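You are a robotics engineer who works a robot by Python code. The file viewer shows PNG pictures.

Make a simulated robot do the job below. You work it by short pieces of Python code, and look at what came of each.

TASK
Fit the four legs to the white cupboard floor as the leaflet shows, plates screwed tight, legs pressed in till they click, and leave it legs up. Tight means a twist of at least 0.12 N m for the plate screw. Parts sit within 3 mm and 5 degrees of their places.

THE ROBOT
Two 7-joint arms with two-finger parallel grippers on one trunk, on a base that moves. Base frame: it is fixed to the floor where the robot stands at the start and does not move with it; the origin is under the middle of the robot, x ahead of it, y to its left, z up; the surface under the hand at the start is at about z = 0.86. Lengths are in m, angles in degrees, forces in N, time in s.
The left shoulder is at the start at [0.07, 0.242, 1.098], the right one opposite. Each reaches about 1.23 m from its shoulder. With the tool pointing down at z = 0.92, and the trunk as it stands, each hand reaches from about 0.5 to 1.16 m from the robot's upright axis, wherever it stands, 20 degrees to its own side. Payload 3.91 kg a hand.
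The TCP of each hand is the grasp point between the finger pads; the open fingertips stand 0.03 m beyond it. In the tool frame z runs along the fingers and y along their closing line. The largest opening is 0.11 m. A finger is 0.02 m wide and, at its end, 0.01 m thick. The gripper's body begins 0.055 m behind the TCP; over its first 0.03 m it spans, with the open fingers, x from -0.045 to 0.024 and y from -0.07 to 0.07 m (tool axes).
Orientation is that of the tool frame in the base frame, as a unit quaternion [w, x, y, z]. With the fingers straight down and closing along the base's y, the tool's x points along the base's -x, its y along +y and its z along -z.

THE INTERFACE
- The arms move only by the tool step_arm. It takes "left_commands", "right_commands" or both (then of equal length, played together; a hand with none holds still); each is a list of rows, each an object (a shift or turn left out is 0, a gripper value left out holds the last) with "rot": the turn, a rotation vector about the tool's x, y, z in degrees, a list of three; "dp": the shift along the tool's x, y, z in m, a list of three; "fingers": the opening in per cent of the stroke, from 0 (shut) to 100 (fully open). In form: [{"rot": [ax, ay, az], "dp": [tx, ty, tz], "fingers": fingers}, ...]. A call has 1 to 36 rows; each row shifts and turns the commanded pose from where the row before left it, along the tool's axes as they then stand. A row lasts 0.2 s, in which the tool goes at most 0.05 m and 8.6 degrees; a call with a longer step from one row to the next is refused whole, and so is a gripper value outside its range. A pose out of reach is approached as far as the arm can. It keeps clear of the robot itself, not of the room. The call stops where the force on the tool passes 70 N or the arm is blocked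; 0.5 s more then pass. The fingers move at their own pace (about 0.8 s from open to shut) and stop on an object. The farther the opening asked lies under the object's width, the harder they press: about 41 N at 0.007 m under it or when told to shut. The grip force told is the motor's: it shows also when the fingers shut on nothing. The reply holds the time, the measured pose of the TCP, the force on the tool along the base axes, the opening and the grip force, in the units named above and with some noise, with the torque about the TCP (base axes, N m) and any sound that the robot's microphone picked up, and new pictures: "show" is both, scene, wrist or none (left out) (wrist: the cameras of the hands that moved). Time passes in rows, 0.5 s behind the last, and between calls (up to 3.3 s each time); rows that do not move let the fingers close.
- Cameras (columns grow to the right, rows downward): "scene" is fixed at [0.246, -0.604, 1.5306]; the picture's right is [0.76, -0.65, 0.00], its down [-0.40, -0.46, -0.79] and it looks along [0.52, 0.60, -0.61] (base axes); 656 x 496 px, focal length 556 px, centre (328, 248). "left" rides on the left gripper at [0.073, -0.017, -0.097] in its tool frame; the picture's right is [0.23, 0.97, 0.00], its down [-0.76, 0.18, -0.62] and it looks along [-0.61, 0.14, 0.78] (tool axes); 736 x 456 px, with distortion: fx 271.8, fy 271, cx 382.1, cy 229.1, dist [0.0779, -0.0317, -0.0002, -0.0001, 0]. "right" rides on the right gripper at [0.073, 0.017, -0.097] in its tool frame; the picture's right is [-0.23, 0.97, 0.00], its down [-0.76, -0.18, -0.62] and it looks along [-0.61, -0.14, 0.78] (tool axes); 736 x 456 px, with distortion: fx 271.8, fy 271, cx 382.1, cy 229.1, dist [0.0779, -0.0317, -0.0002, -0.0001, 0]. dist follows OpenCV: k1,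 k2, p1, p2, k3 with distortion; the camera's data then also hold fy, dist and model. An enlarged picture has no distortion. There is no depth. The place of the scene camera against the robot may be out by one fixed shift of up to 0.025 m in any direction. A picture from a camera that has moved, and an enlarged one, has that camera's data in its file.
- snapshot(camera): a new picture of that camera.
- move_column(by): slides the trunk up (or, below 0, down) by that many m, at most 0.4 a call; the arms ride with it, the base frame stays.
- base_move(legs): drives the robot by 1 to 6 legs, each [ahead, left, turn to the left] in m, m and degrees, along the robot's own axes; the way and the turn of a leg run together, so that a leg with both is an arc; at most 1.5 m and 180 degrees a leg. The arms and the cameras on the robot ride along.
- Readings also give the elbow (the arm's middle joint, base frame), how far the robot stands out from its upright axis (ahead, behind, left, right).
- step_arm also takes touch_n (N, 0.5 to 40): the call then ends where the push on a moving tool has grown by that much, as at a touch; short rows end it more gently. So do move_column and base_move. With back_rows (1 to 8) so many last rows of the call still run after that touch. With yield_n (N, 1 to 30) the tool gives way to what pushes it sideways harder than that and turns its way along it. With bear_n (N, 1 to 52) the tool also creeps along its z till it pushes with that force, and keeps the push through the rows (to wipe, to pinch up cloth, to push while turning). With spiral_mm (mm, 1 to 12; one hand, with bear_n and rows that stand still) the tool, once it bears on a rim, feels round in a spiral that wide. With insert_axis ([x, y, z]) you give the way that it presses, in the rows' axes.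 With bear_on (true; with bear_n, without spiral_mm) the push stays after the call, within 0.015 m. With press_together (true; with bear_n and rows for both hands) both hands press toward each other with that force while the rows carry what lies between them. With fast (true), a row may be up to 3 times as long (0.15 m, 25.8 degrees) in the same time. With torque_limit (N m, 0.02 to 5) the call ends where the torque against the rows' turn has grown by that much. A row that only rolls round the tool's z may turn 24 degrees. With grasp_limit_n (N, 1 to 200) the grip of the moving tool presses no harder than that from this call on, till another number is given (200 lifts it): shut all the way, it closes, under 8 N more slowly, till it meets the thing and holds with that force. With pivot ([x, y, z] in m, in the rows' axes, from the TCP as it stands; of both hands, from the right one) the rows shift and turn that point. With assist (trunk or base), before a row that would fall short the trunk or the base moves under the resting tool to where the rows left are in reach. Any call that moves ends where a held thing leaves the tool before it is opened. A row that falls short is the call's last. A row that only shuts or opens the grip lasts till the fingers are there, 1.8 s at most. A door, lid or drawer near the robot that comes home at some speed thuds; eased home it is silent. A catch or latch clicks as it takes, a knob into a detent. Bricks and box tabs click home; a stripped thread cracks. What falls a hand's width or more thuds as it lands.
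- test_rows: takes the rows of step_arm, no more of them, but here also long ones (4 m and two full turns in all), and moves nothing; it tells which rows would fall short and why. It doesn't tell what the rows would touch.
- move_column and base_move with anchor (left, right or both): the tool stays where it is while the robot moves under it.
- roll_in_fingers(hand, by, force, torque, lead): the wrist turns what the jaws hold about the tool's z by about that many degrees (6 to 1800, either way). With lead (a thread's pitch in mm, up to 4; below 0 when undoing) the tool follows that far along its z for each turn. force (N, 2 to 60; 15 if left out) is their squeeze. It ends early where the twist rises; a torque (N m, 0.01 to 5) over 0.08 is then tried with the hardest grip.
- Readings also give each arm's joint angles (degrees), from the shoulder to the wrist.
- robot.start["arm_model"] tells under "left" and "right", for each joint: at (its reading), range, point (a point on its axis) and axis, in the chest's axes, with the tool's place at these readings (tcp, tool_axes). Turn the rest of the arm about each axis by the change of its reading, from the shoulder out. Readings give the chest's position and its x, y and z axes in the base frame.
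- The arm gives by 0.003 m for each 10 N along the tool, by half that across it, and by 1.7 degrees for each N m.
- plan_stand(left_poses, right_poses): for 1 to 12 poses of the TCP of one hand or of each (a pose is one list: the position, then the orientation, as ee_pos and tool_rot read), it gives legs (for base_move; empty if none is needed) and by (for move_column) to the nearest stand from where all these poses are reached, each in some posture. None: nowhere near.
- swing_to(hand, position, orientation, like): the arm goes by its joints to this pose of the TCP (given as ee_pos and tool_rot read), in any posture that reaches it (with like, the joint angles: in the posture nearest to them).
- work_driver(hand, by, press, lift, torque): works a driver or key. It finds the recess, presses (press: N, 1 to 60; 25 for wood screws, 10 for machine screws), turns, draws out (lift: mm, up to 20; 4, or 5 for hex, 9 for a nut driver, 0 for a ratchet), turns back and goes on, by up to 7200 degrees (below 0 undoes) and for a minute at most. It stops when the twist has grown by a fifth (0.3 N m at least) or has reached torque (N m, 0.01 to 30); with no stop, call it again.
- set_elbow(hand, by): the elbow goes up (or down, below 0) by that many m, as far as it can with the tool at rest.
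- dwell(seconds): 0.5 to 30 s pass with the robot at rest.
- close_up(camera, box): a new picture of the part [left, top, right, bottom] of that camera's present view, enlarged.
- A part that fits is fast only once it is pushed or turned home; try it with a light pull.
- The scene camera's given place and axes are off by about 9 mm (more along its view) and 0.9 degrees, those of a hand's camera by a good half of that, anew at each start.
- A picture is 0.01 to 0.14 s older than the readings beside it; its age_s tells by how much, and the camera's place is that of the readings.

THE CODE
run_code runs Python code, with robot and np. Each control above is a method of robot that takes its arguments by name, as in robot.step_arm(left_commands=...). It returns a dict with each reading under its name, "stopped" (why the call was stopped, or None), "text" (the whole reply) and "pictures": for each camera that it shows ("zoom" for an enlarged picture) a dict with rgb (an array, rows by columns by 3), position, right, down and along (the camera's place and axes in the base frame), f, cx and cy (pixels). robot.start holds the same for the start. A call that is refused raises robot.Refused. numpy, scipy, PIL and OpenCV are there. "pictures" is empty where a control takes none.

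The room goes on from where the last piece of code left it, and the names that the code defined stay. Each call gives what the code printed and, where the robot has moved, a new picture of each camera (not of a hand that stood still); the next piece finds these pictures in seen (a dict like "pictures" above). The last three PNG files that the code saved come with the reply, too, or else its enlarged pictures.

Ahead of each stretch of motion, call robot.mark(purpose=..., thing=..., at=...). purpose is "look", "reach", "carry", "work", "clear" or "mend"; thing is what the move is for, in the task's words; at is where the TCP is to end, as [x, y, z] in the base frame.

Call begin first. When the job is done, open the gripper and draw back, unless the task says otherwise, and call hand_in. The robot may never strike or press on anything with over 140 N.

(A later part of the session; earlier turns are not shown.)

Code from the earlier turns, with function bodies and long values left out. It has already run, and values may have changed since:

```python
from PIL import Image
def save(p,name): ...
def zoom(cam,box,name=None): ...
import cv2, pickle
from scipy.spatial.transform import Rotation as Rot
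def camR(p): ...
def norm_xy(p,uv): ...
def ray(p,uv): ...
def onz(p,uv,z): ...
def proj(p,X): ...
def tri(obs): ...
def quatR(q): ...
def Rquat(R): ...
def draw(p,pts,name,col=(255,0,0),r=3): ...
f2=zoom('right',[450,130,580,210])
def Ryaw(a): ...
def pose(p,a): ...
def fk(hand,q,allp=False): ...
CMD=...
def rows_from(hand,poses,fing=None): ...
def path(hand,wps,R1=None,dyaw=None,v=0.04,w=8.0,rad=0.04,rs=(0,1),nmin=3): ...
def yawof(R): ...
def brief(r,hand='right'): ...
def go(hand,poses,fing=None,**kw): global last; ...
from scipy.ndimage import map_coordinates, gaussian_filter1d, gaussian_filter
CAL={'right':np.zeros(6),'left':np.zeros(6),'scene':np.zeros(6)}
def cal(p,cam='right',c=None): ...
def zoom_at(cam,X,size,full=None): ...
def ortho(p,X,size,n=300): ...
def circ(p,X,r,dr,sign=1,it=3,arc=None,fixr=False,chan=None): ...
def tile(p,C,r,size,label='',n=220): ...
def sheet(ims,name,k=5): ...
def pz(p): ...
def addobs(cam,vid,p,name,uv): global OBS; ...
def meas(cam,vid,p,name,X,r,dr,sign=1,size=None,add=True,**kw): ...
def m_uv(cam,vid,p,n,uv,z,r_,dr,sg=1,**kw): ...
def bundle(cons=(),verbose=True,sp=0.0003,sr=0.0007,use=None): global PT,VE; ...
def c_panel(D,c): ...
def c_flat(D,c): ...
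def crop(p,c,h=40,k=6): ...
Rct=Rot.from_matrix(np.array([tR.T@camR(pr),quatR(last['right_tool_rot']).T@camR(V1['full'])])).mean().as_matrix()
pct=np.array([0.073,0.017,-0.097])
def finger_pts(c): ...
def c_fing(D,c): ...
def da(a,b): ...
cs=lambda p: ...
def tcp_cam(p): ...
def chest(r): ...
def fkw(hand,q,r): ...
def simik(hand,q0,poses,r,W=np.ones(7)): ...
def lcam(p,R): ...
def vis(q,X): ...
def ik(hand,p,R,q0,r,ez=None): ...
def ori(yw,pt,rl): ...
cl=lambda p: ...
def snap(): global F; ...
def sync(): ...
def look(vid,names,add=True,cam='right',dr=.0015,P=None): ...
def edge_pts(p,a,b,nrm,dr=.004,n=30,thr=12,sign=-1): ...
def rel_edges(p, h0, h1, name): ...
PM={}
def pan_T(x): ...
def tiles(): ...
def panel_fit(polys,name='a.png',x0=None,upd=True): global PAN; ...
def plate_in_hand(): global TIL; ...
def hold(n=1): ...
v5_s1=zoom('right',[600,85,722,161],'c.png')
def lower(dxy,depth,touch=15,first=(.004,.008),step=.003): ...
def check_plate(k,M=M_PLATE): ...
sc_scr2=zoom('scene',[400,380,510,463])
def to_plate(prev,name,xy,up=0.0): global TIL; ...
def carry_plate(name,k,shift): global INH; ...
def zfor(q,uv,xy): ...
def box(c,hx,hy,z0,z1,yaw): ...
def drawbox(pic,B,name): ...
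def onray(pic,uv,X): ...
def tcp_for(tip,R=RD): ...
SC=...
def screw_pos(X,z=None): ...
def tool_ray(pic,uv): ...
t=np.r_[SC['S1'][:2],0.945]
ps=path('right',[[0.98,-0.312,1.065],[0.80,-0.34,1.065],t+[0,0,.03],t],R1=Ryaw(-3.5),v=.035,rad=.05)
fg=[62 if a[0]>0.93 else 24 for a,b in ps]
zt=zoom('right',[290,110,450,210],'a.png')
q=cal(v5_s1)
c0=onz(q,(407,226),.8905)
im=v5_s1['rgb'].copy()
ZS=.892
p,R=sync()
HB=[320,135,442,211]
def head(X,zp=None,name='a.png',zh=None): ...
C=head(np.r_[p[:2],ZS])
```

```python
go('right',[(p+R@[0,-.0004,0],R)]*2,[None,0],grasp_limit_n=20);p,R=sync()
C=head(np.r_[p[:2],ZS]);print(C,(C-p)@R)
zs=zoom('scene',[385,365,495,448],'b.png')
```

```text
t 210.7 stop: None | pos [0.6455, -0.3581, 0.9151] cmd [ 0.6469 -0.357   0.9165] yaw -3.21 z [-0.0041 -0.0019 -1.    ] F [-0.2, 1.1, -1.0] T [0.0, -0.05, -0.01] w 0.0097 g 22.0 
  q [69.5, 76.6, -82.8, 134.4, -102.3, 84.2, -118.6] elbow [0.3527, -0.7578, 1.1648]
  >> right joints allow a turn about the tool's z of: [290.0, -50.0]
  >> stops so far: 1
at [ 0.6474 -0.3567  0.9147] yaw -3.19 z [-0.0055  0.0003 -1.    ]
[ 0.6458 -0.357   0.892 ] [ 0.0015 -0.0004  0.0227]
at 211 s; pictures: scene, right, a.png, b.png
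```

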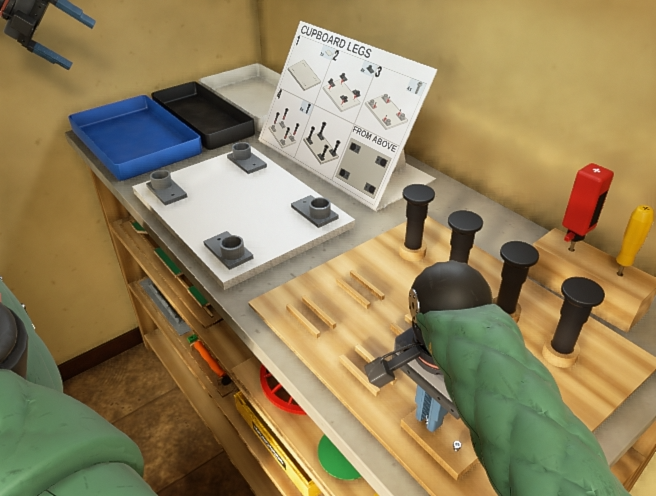

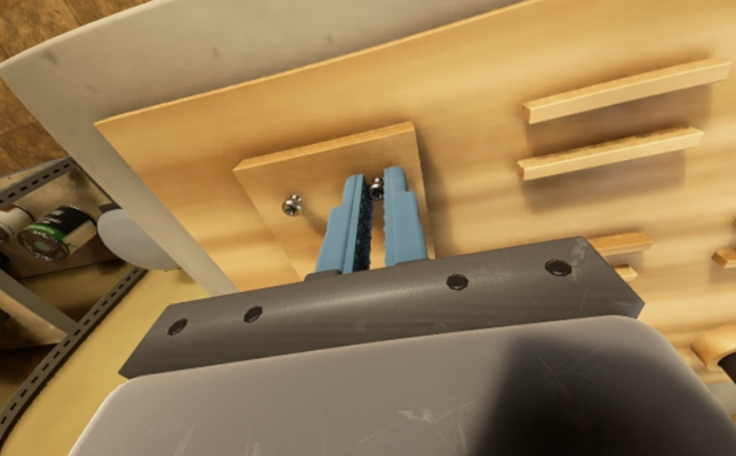

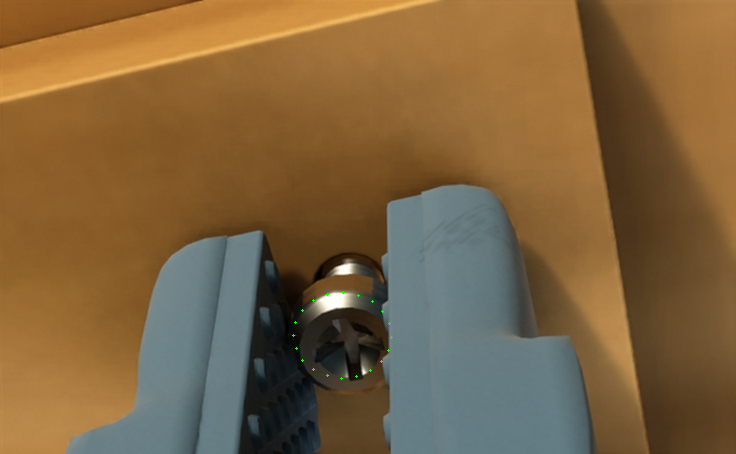

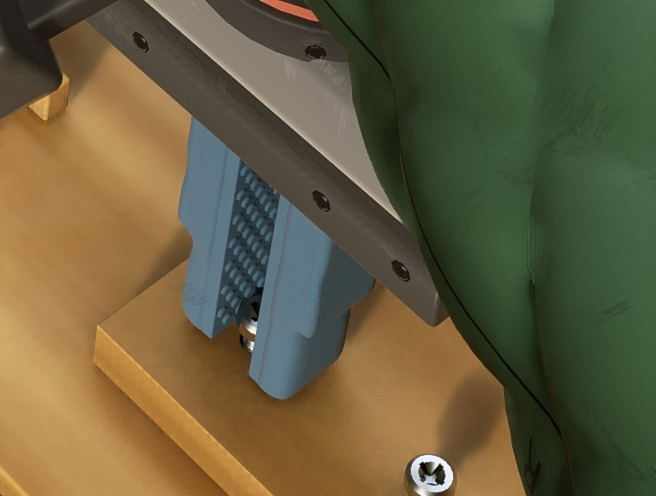

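```python
PAN=np.array([0.7600,0.2566,0.8766,0,0,np.radians(-3.47)]);c,A=pan_T(PAN)
SH={k:c+A@PM[k+'2']+[0,0,.008] for k in 'ABCD'};print(SH)
def carry_screw(name,k,zh=.942,off=(0,0)):
    p,R=CMD['right'];t=np.r_[SH[k][:2]+off,zh]
    robot.mark(purpose='carry',thing=name,at=[float(t[0]),float(t[1]),0.925])
    up=[(p+[0,0,d],R) for d in(.003,.009,.018)]
    CMD['right']=[up[-1][0],R];ps=up+path('right',[p+[0,0,.075],t+[0,0,.04],t],R1=Ryaw(-3.5),v=.04,rad=.03);CMD['right']=[p,R]
    go('right',ps);return sync()
p,R=carry_screw('first plate screw','A')
zt=zoom('right',HB,'a.png');zs=zoom_at('scene',SH['A']+[0,0,.015],.02);save(zs,'b.png');zl=zoom_at('left',SH['A']+[0,0,.015],.02);save(zl,'c.png')
```

```text
{'A': array([0.6543, 0.1648, 0.8846]), 'B': array([0.8539, 0.1527, 0.8846]), 'C': array([0.6661, 0.3605, 0.8846]), 'D': array([0.8657, 0.3484, 0.8846])}
t 215.2 stop: None | pos [0.6546, 0.1658, 0.9429] cmd [0.6543 0.1648 0.942 ] yaw -3.67 z [ 0.002  -0.0001 -1.    ] F [0.8, 0.4, -0.8] T [0.0, 0.02, 0.01] w 0.0097 g 22.0 
  q [75.7, 13.6, -86.3, 116.7, -102.8, 96.3, -74.3] elbow [0.7149, -0.3331, 1.0893]
  >> right joints allow a turn about the tool's z of: [250.0, -100.0]
  >> stops so far: 1
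at [0.6552 0.1663 0.9427] yaw -3.73 z [ 0.0002 -0.0002 -1.    ]
at 215 s; pictures: scene, right, a.png, b.png, c.png
```

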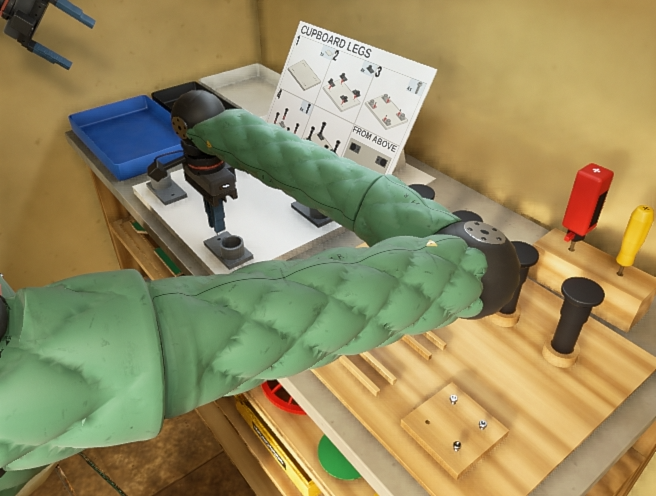

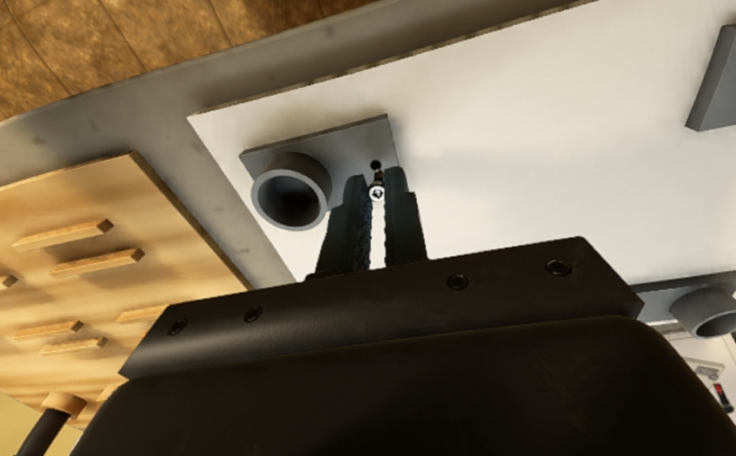

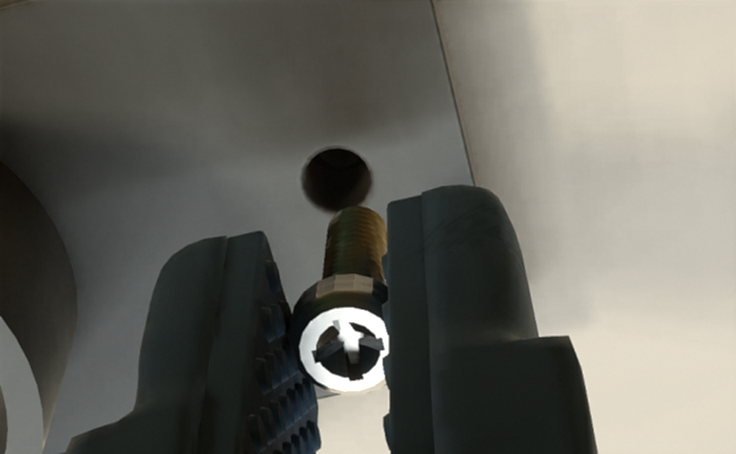

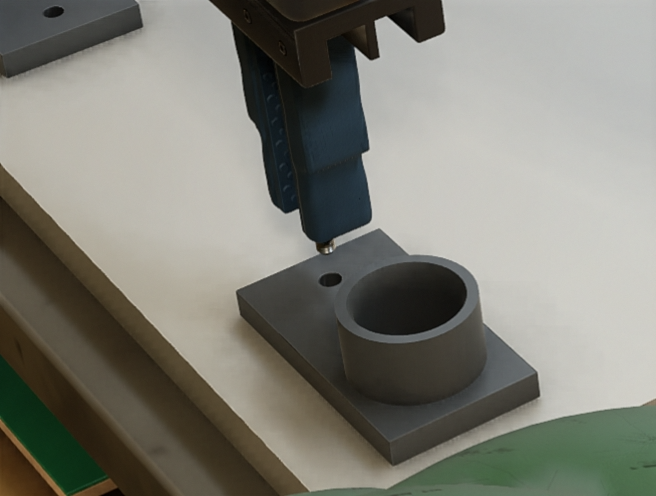

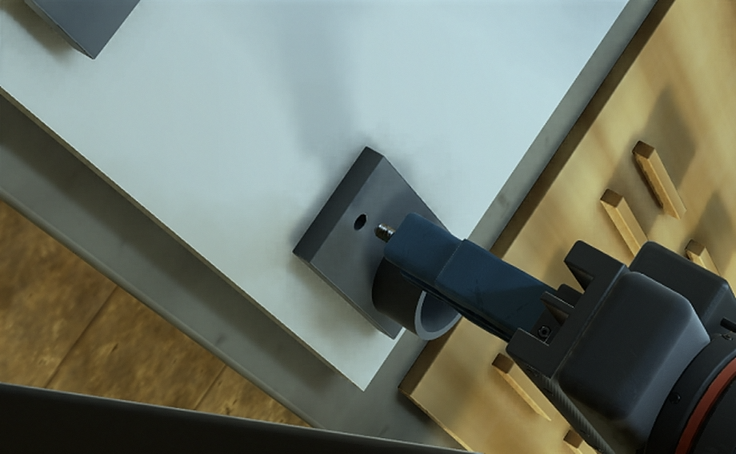

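```python
def tz(pic,uv,z): o,d=tool_ray(pic,uv);return o+d*(z-o[2])/d[2]
print('head',tz(zt,(345.5,349),.0228))
for z in(.045,.047,.049): print('tip',tz(zt,(357,232),z))
TIL=[];hC=meas('right','v',zt,'h',SH['A'],.0036,.003,add=False);print((hC-p)@R)
o=look('v',['As'],add=False,P={'As':c+A@PM['A0']+[0,0,.0324]},dr=.003);print(np.linalg.norm((o['As']-hC)[:2]))
tw=tri([(cs(zs),(327,249)),(cl(zl),(379,231.5))]);hw=tri([(cs(zs),(330.5,280)),(cl(zl),(360.5,221.5))]);print(tw,hw,hw[0]-tw[0])
sheet([crop(zt,(350,250),h=80,k=3),crop(zs,(328,260),h=40,k=6),crop(zl,(375,228),h=40,k=6)],'a.png')
```

```text
head [ 0.     -0.0004  0.0228]
tip [0.0001 0.0005 0.045 ]
tip [-0.0008  0.0003  0.047 ]
tip [-0.0018  0.0001  0.049 ]
v h [0.6549 0.1645 0.8846] r 3.67 e 0.049 mm
[ 0.0001 -0.0018  0.0581]
v As [0.6523 0.1119 0.909 ] r 18.12 e 0.026 mm
    off mm [ 1.16 -0.99  0.  ]
0.05258315104498464
(array([0.6545, 0.1622, 0.902 ]), [0.0024, 0.0024]) (array([0.6538, 0.161 , 0.8913]), [0.003, 0.003]) [-0.0006 -0.0012 -0.0107]
at 215 s; pictures: a.png
```

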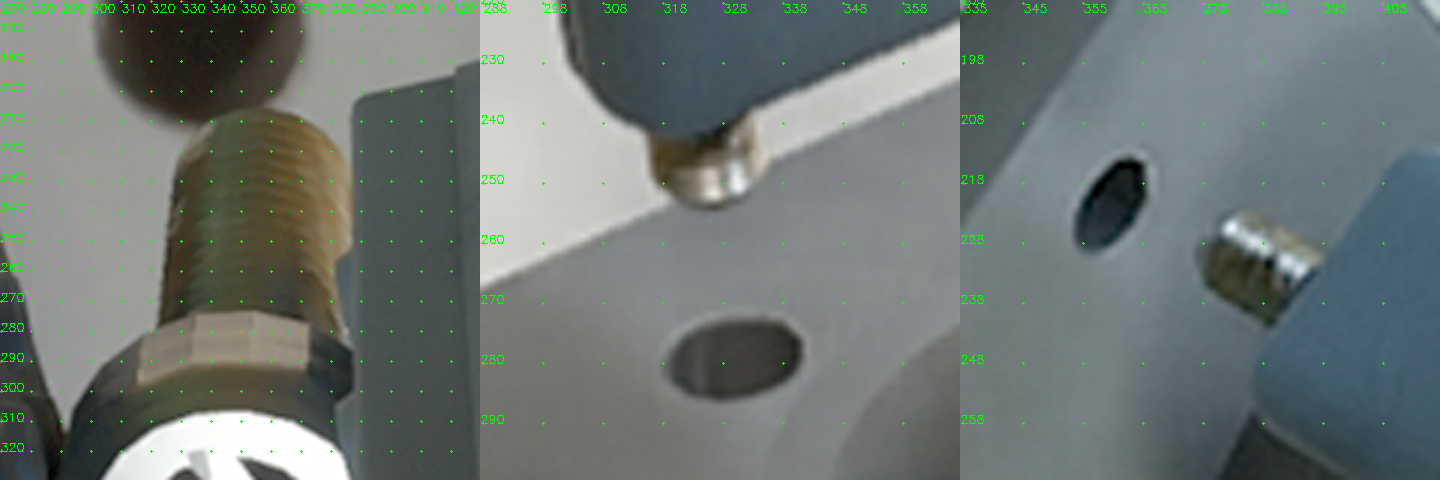

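```python
robot.mark(purpose='work',thing='first plate screw, into its hole',at=[0.6545,0.1646,0.923])
r=lower([-.0008,-.0017],.024,touch=3,first=(.003,.006),step=.002);p,R=sync()
def views(k):
    global zt,zs,zl
    zt=zoom('right',HB,'a.png');zs=zoom_at('scene',SH[k]+[0,0,.015],.02);save(zs,'b.png');zl=zoom_at('left',SH[k]+[0,0,.015],.02);save(zl,'c.png')
views('A')
```

```text
t 217.1 stop: stopped in row 7 (right hand): the force on the tool changed by as much as was asked; the commanded pose now lies on the row's line, as far along as the tool got | pos [0.6535, 0.1643, 0.9282] cmd [0.6544 0.1646 0.9187] yaw -3.67 z [ 0.002  -0.0001 -1.    ] F [0.3, 0.1, -0.4] T [-0.03, 0.0, 0.0] w 0.0097 g 21.4 
  q [75.0, 14.0, -87.1, 116.8, -103.8, 95.5, -74.5] elbow [0.7148, -0.3361, 1.0851]
  >> right joints allow a turn about the tool's z of: [250.0, -100.0]
  >> stops so far: 1
  >> stopped in row 7 (right hand): the force on the tool changed by as much as was asked; the commanded pose now lies on the row's line, as far along as the tool got
at [0.6542 0.1627 0.9299] yaw -3.79 z [ 0.0001  0.0007 -1.    ]
at 217 s; pictures: scene, right, a.png, b.png, c.png
```

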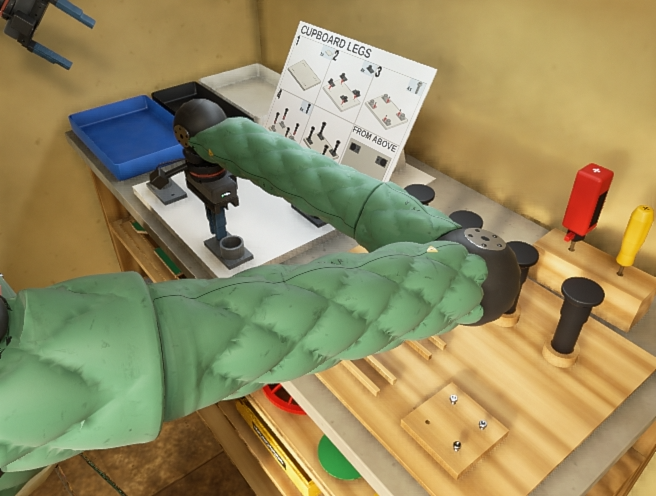

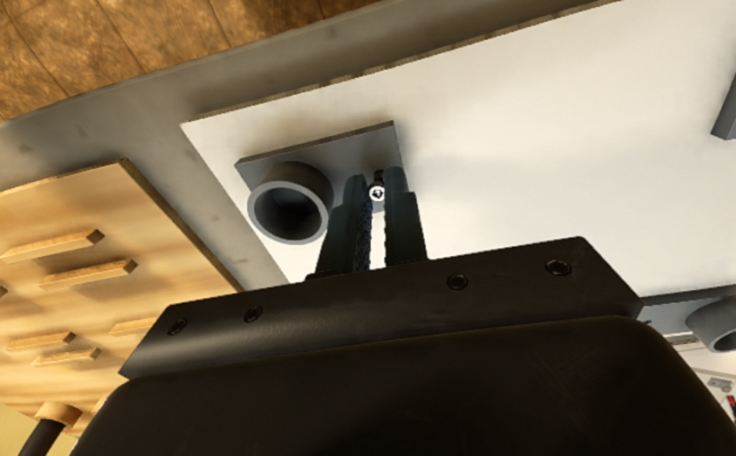

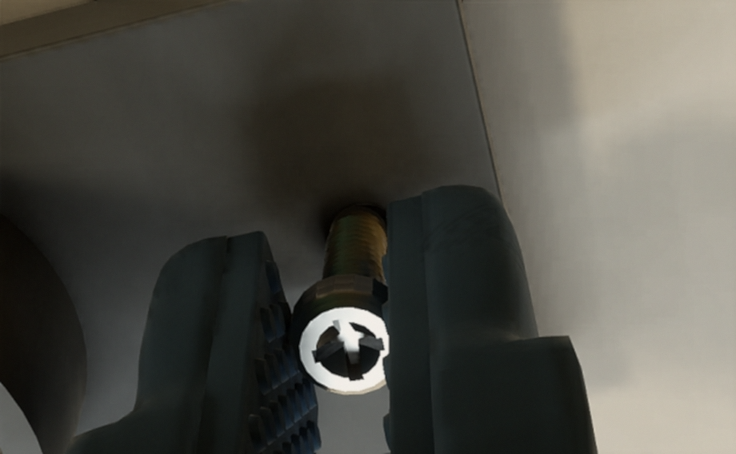

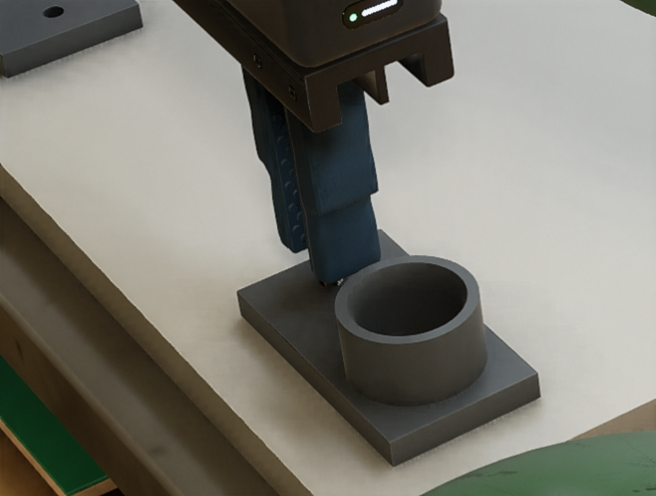

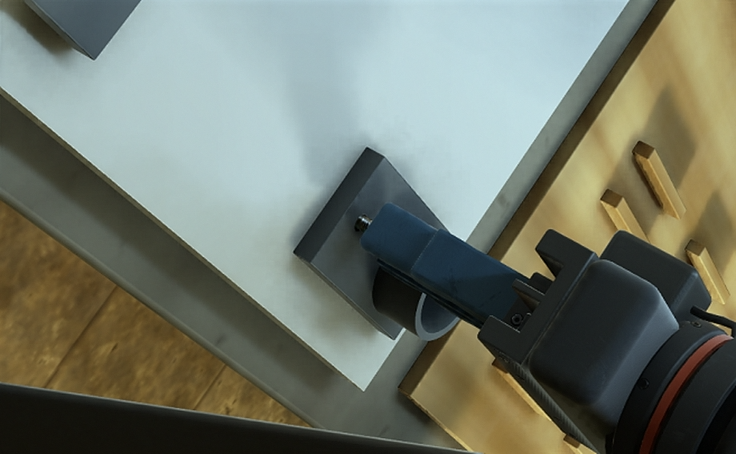

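```python
r=robot.step_arm(right_commands=[{}]*6,bear_n=4);brief(r);p,R=sync();views('A')
def axis_off(k):
    """screw hole of plate k in the tool frame, from the socket rim and the layout's direction"""
    global TIL;TIL=[];p,R=tcp_cam(snap());c,A=pan_T(PAN)
    s=look('v',['Ks'],add=False,P={'Ks':c+A@PM[k+'0']+[0,0,.033]},dr=.003)['Ks']
    h=s+A@(PM[k+'2']-PM[k+'0']);h[2]=.895;print('axis',h,(h-p)@R);return h
axis_off('A')
```

```text
t 218.6 stop: None | pos [0.6541, 0.1631, 0.9223] cmd [0.6542 0.1627 0.9299] yaw -3.67 z [ 0.002  -0.0001 -1.    ] F [-0.4, -2.6, -0.3] T [-0.04, 0.0, -0.01] w 0.0097 g 21.7 
  q [74.7, 14.1, -87.6, 116.7, -104.4, 95.2, -74.6] elbow [0.7122, -0.3363, 1.0783]
  >> left_mean force: [0.1, -0.06, 0.18]
  >> right_mean force: [0.19, 0.58, -0.16]
  >> right joints allow a turn about the tool's z of: [250.0, -100.0]
  >> stops so far: 1
at [0.6538 0.1619 0.9236] yaw -3.72 z [ 0.0019  0.0002 -1.    ]
v Ks [0.6525 0.1121 0.9096] r 18.61 e 0.463 mm
    off mm [ 1.43 -0.79  0.  ]
axis [0.6557 0.164  0.895 ] [-0.0017  0.0022  0.0286]
at 219 s; pictures: scene, right, a.png, b.png, c.png
```

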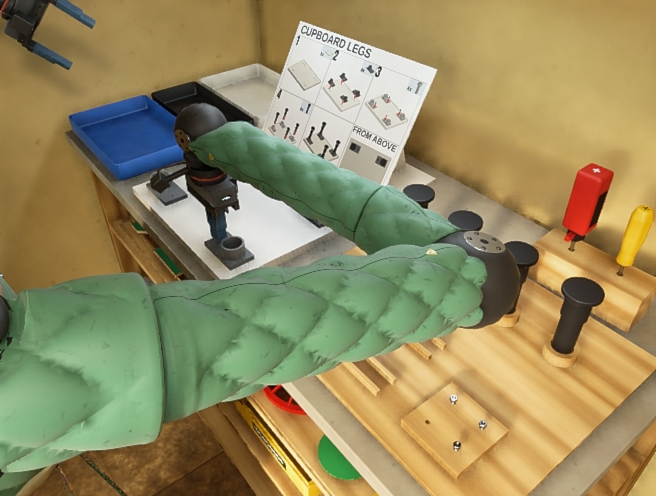

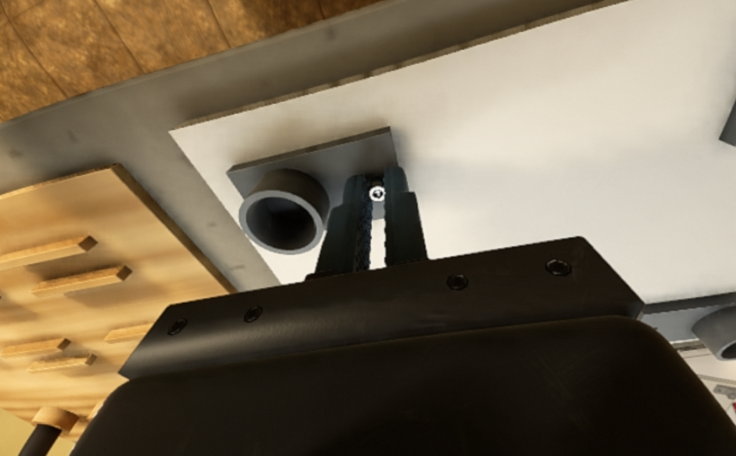

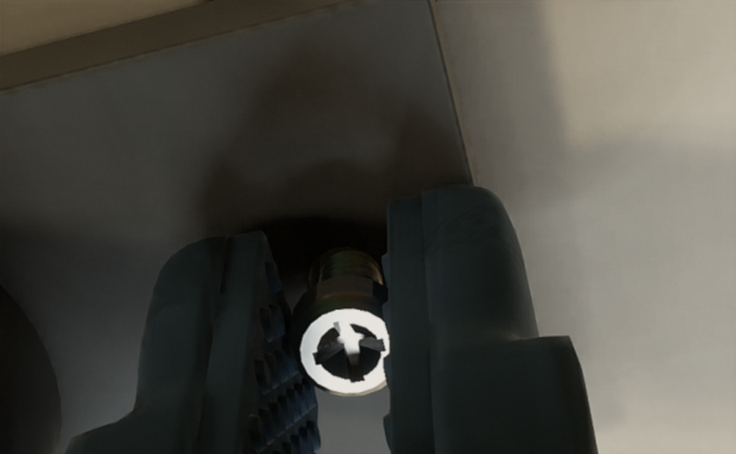

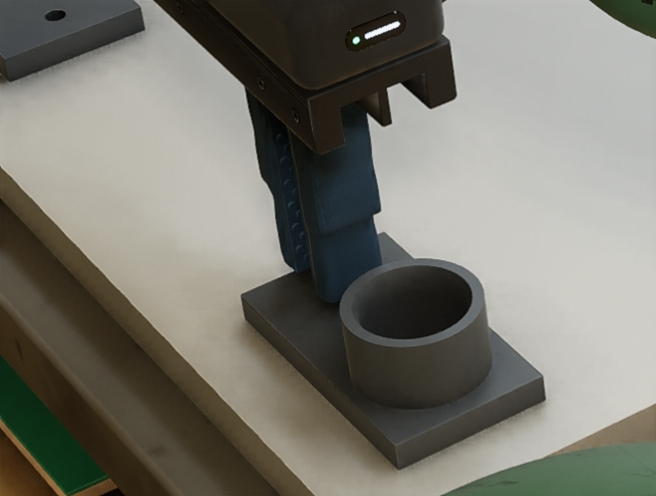

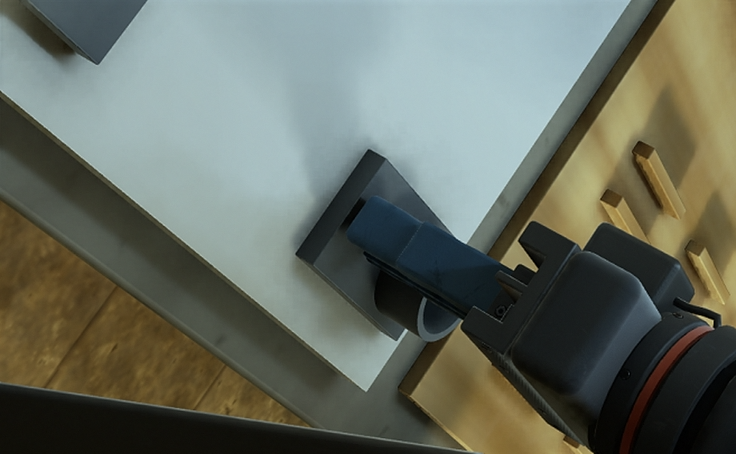

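```python
robot.mark(purpose='work',thing='first plate screw, turning it in',at=[float(p[0]),float(p[1]),0.921])
r=robot.roll_in_fingers(hand='right',by=720,force=15,lead=1.0);brief(r);p,R=sync();views('A')
```

```text
t 223.8 stop: the arm was blocked (forearm on something outside); the commanded pose is now the measured one | pos [0.6578, 0.1631, 0.9211] cmd [0.6538 0.1619 0.9236] yaw -162.28 z [ 0.0049 -0.0053 -1.    ] F [-2.0, -3.7, -4.6] T [-0.1, 0.1, 0.0] w 0.0097 g 21.5 
  q [60.2, 12.2, -74.3, 116.6, -114.0, 109.6, 78.3] elbow [0.6683, -0.3237, 0.9608]
  >> the right forearm leant on something, up to 46 N
  >> hardest press of base, trunk or arm so far: 42 N
  >> stops so far: 2
  >> fingers rolled: 158.0
  >> strokes: 2
at [0.6569 0.1634 0.9222] yaw -162.25 z [ 0.0054 -0.0041 -1.    ]
at 224 s; hardest press of base, trunk or arm so far: 42 N; pictures: scene, right, a.png, b.png, c.png
```

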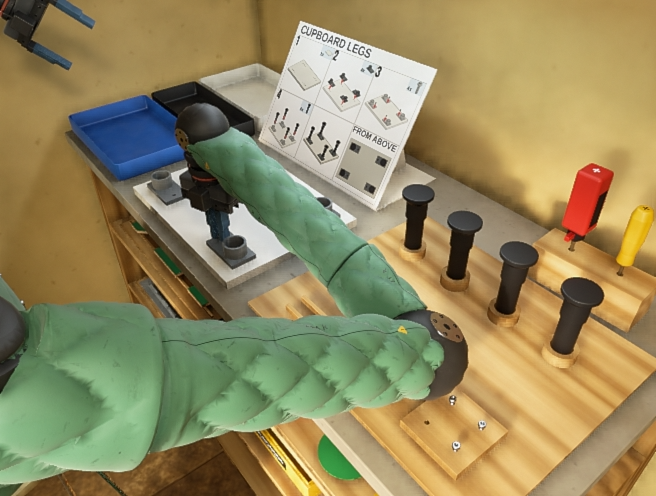

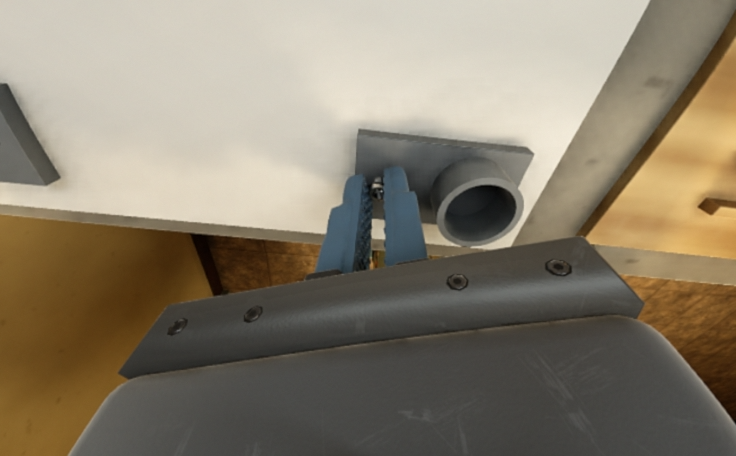

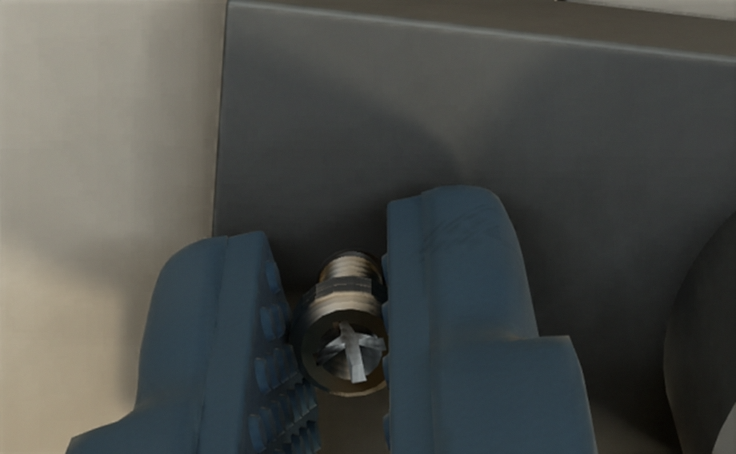

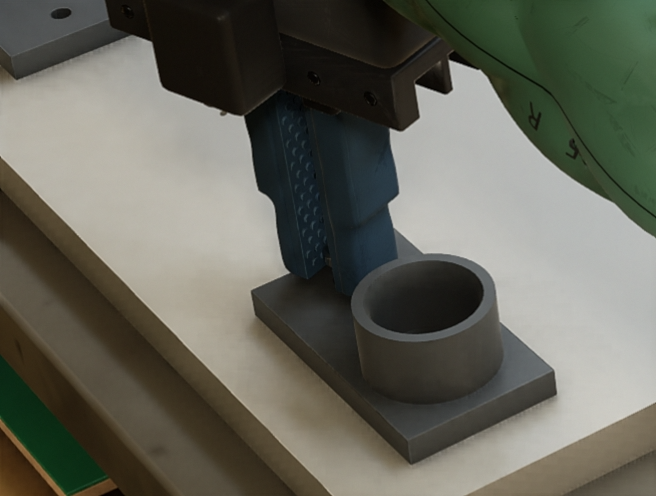

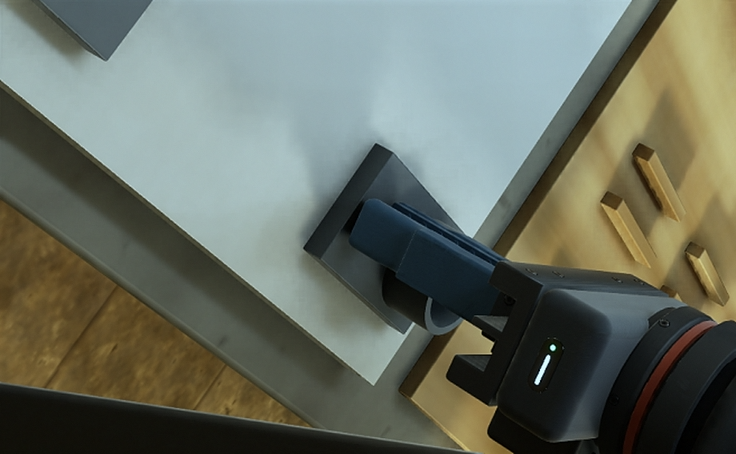

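```python
robot.mark(purpose='mend',thing='right elbow, up off the parts board',at=list(map(float,p)))
go('right',hold(1),19,grasp_limit_n=200)
r=robot.set_elbow(hand='right',by=0.3);brief(r);p,R=sync();views('A')
save(zoom('scene',[330,320,530,480]),'c.png')
```

```text
t 224.7 stop: None | pos [0.6564, 0.1619, 0.9227] cmd [0.6569 0.1634 0.9222] yaw -162.17 z [ 0.0065 -0.003  -1.    ] F [0.0, 0.2, 0.4] T [0.01, -0.02, 0.02] w 0.021 g 0.0 
  q [60.3, 12.1, -74.2, 116.6, -114.0, 109.6, 78.2] elbow [0.6699, -0.321, 0.966]
  >> left_mean force: [0.21, -0.05, 0.18]
  >> right_mean force: [-0.52, -0.5, -1.33]
  >> right joints allow a turn about the tool's z of: [90.0, -250.0]
  >> the right forearm leant on something, up to 40 N
  >> hardest press of base, trunk or arm so far: 42 N
  >> stops so far: 2
t 227.1 stop: None | pos [0.6564, 0.1631, 0.9215] cmd [0.6569 0.1634 0.9222] yaw -162.28 z [ 0.0049 -0.0053 -1.    ] F [-0.5, -0.3, 0.4] T [-0.01, 0.03, 0.04] w 0.021 g 0.1 
  q [96.8, 11.1, -108.2, 116.5, -92.1, 72.0, 87.0] elbow [0.7307, -0.3108, 1.273]
  >> the right forearm leant on something, up to 25 N
  >> hardest press of base, trunk or arm so far: 42 N
  >> stops so far: 2
at [0.6578 0.1617 0.921 ] yaw -162.09 z [ 0.0078 -0.0029 -1.    ]
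at 227 s; hardest press of base, trunk or arm so far: 42 N; pictures: scene, right, a.png, b.png, c.png
```

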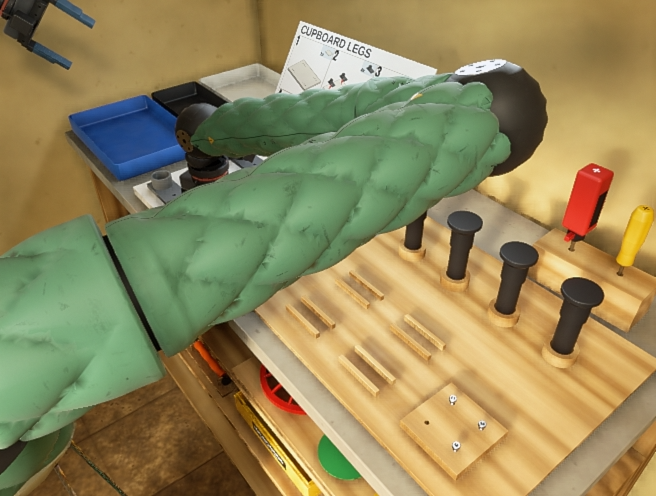

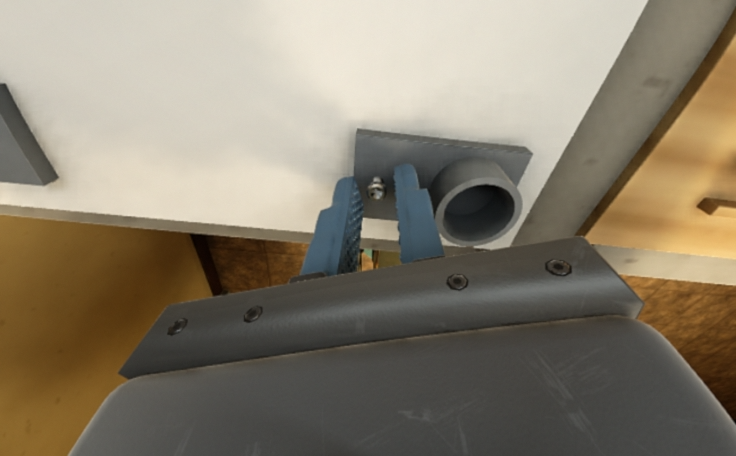

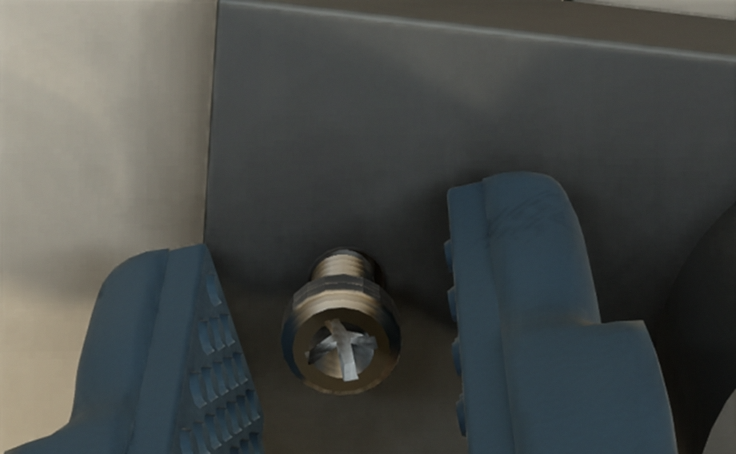

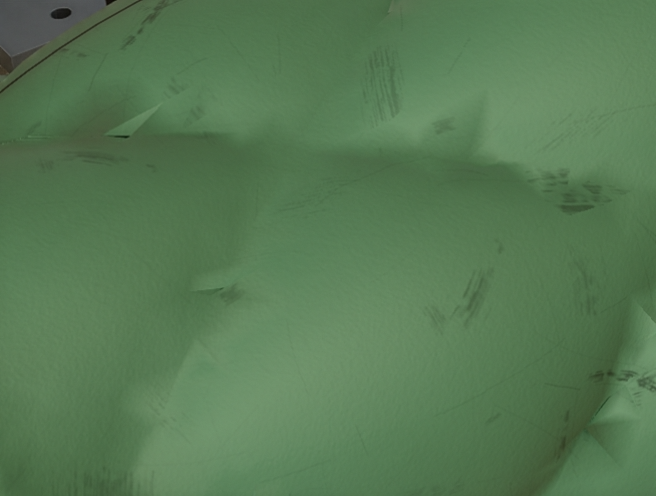

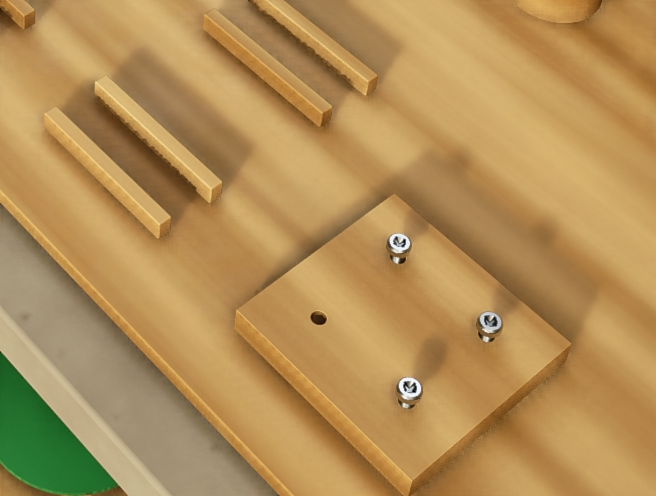

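```python
C=head(np.r_[p[:2],p[2]-.0228]);print((C-p)@R)
robot.mark(purpose='work',thing='first plate screw, starting the thread',at=list(map(float,p)))
go('right',hold(1),0,grasp_limit_n=20)
r=robot.step_arm(right_commands=[{}]+[{'rot':[0,0,8]}]*9,bear_n=3);brief(r);p,R=sync();z1=zoom('right',HB,'a.png')
r=robot.step_arm(right_commands=[{'dp':[0,0,-.001]}]*4,touch_n=3);brief(r);p,R=sync();z2=zoom('right',HB,'b.png')
```

```text
[ 0.     -0.0009  0.0228]
t 228.0 stop: None | pos [0.6566, 0.1634, 0.9216] cmd [0.6578 0.1617 0.921 ] yaw -162.17 z [ 0.0082 -0.0007 -1.    ] F [0.6, 1.9, 1.4] T [0.1, -0.06, 0.02] w 0.0098 g 22.9 
  q [96.7, 11.2, -108.1, 116.6, -92.4, 71.9, 87.1] elbow [0.7335, -0.3115, 1.272]
  >> left_mean force: [0.09, 0.1, -0.05]
  >> right_mean force: [0.28, 1.31, -0.01]
  >> right joints allow a turn about the tool's z of: [80.0, -250.0]
  >> hardest press of base, trunk or arm so far: 42 N
  >> stops so far: 2
t 230.4 stop: None | pos [0.6556, 0.1626, 0.9211] cmd [0.6578 0.1617 0.921 ] yaw 126.15 z [ 0.0062 -0.0054 -1.    ] F [2.7, 2.7, 4.1] T [0.03, 0.0, 0.0] w 0.0098 g 22.7 
  q [94.6, 11.7, -106.2, 116.5, -93.5, 74.5, 158.8] elbow [0.7387, -0.316, 1.2533]
  >> right joints allow a turn about the tool's z of: [10.0, -330.0]
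  >> hardest press of base, trunk or arm so far: 42 N
  >> stops so far: 2
at [0.6582 0.1614 0.9218] yaw 125.92 z [ 0.0078 -0.006  -1.    ]
t 231.4 stop: stopped in row 2 (right hand): the force on the tool changed by as much as was asked; the commanded pose now lies on the row's line, as far along as the tool got | pos [0.6556, 0.1626, 0.9211] cmd [0.6582 0.1614 0.9218] yaw 126.15 z [ 0.0053 -0.0072 -1.    ] F [0.8, 1.9, 1.1] T [0.06, -0.08, -0.02] w 0.0098 g 22.6 
  q [94.6, 11.6, -106.2, 116.4, -93.4, 74.6, 158.7] elbow [0.7387, -0.316, 1.2533]
  >> right joints allow a turn about the tool's z of: [10.0, -330.0]
  >> hardest press of base, trunk or arm so far: 42 N
  >> stops so far: 2
  >> stopped in row 2 (right hand): the force on the tool changed by as much as was asked; the commanded pose now lies on the row's line, as far along as the tool got
at [0.6582 0.1613 0.9218] yaw 125.92 z [ 0.0066 -0.0067 -1.    ]
at 231 s; hardest press of base, trunk or arm so far: 42 N; pictures: scene, right, a.png, b.png
```

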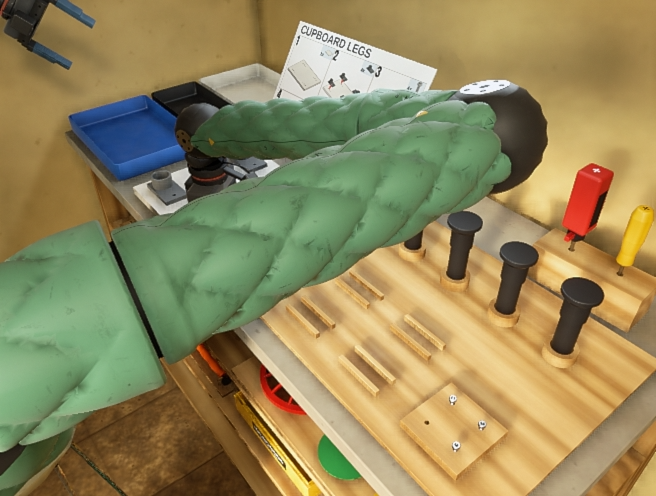

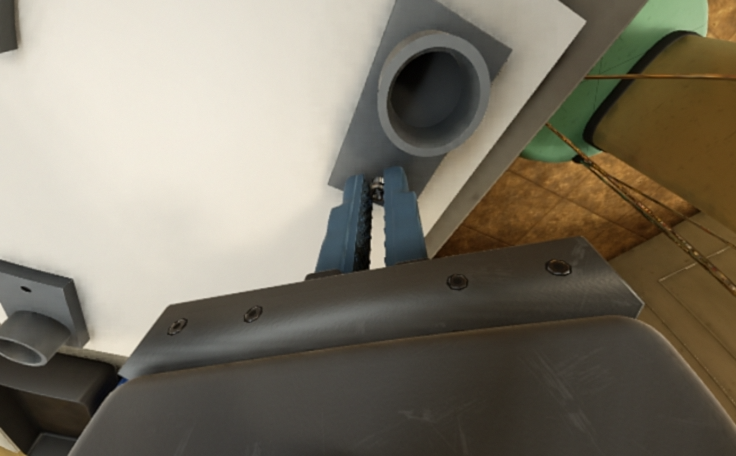

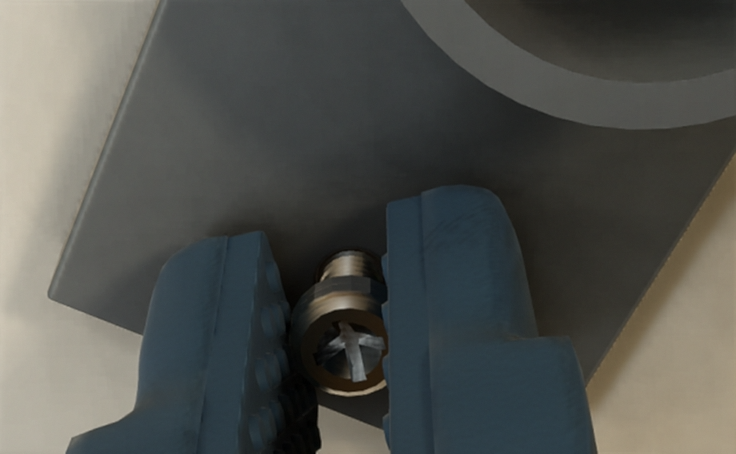

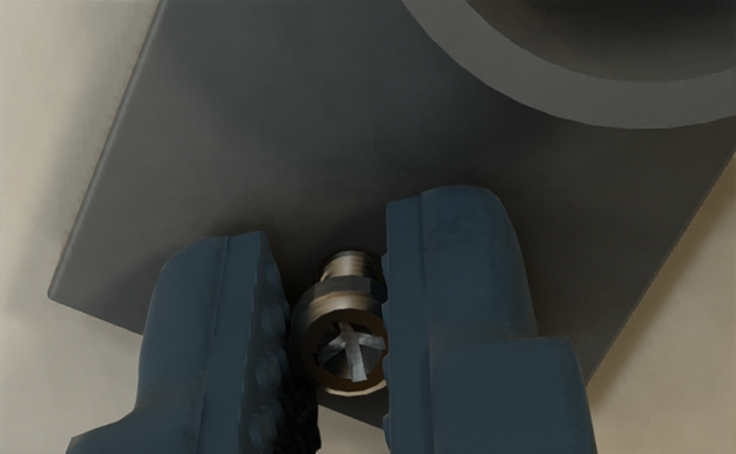

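```python
r=robot.step_arm(right_commands=[{'dp':[0,0,-.001]}]*5,touch_n=4);brief(r);p,R=sync();z2=zoom('right',HB,'b.png')
```

```text
t 232.5 stop: stopped in row 3 (right hand): the force on the tool changed by as much as was asked; the commanded pose now lies on the row's line, as far along as the tool got | pos [0.6572, 0.1615, 0.922] cmd [0.6582 0.1613 0.9218] yaw 126.00 z [ 0.0053 -0.0072 -1.    ] F [-0.4, -3.1, 0.3] T [-0.07, -0.02, 0.02] w 0.0098 g 22.5 
  q [94.6, 11.6, -106.2, 116.3, -93.4, 74.7, 158.6] elbow [0.7387, -0.316, 1.2533]
  >> right joints allow a turn about the tool's z of: [10.0, -330.0]
  >> hardest press of base, trunk or arm so far: 42 N
  >> stops so far: 2
  >> stopped in row 3 (right hand): the force on the tool changed by as much as was asked; the commanded pose now lies on the row's line, as far along as the tool got
at [0.6575 0.1617 0.9222] yaw 126.04 z [ 0.0052 -0.0073 -1.    ]
at 233 s; hardest press of base, trunk or arm so far: 42 N; pictures: scene, b.png
```

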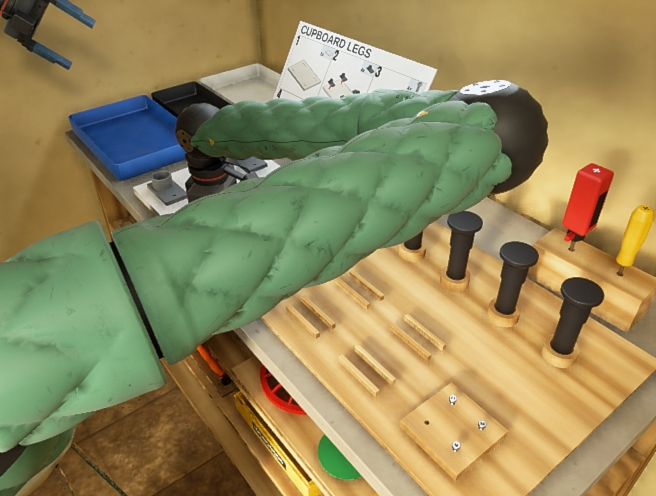

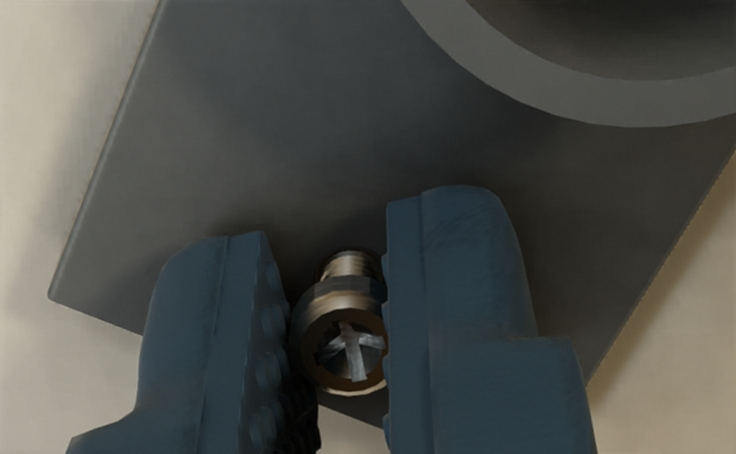

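```python
zq=zoom('scene',[330,320,530,480])
corr=np.array([.6468,-.3572,ZS])-onz(cs(sc_scr2),(170,224),ZS)
for k,uv in [('S2',(399,243)),('S4',(489,321)),('S3',(409,386))]: SC[k]=onz(cs(zq),uv,ZS)+corr;print(k,SC[k])
def to_screw(prev,name,k,yaw=10):
    p,R=CMD['right'];g=np.r_[SC[k][:2],0.9165]
    robot.mark(purpose='clear',thing=prev,at=[float(p[0]),float(p[1]),0.98])
    go('right',hold(1),25)
    robot.mark(purpose='reach',thing=name,at=list(map(float,g)))
    dy=(yaw-yawof(R))%360
    ps=path('right',[p+[0,0,.06],g+[0,0,.06],g],dyaw=dy,v=.04,w=8.5,rad=.03,rs=(.06,.97));print(len(ps),dy)
    go('right',ps);p,R=sync()
    C=head(np.r_[SC[k][:2],ZS]);d=(C-p)@R;print(C,d);return d
d=to_screw('first plate screw','second plate screw','S2')
```

```text
S2 [ 0.6948 -0.3594  0.892 ]
S4 [ 0.6919 -0.4097  0.892 ]
S3 [ 0.6425 -0.4066  0.892 ]
t 233.5 stop: None | pos [0.6576, 0.1624, 0.9213] cmd [0.6575 0.1617 0.9222] yaw 126.15 z [ 0.0098 -0.0027 -0.9999] F [0.1, 0.0, 0.1] T [0.03, 0.0, -0.03] w 0.0278 g 0.0 
  q [94.7, 11.8, -106.1, 116.5, -93.7, 74.5, 158.8] elbow [0.7325, -0.3174, 1.2537]
  >> left_mean force: [-0.18, 0.01, -0.1]
  >> right_mean force: [-0.33, -1.44, -0.36]
  >> right joints allow a turn about the tool's z of: [10.0, -330.0]
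  >> hardest press of base, trunk or arm so far: 42 N
  >> stops so far: 2
34 243.96345491759394
t 240.8 stop: None | pos [0.6908, -0.3593, 0.9147] cmd [ 0.6948 -0.3594  0.9165] yaw 9.64 z [-0.0101  0.0012 -0.9999] F [-0.7, -0.4, -0.4] T [-0.07, -0.01, 0.02] w 0.0278 g 0.1 
  q [100.3, 71.7, -116.4, 128.8, -97.8, 75.2, -132.3] elbow [0.3971, -0.7448, 1.2398]
  >> right joints allow a turn about the tool's z of: [300.0, -40.0]
  >> hardest press of base, trunk or arm so far: 42 N
  >> stops so far: 2
at [ 0.6919 -0.3586  0.9143] yaw 9.61 z [-0.0109  0.001  -0.9999]
[ 0.695  -0.3584  0.892 ] [-0.0032 -0.0004  0.0222]
at 241 s; hardest press of base, trunk or arm so far: 42 N; pictures: scene, right, a.png
```

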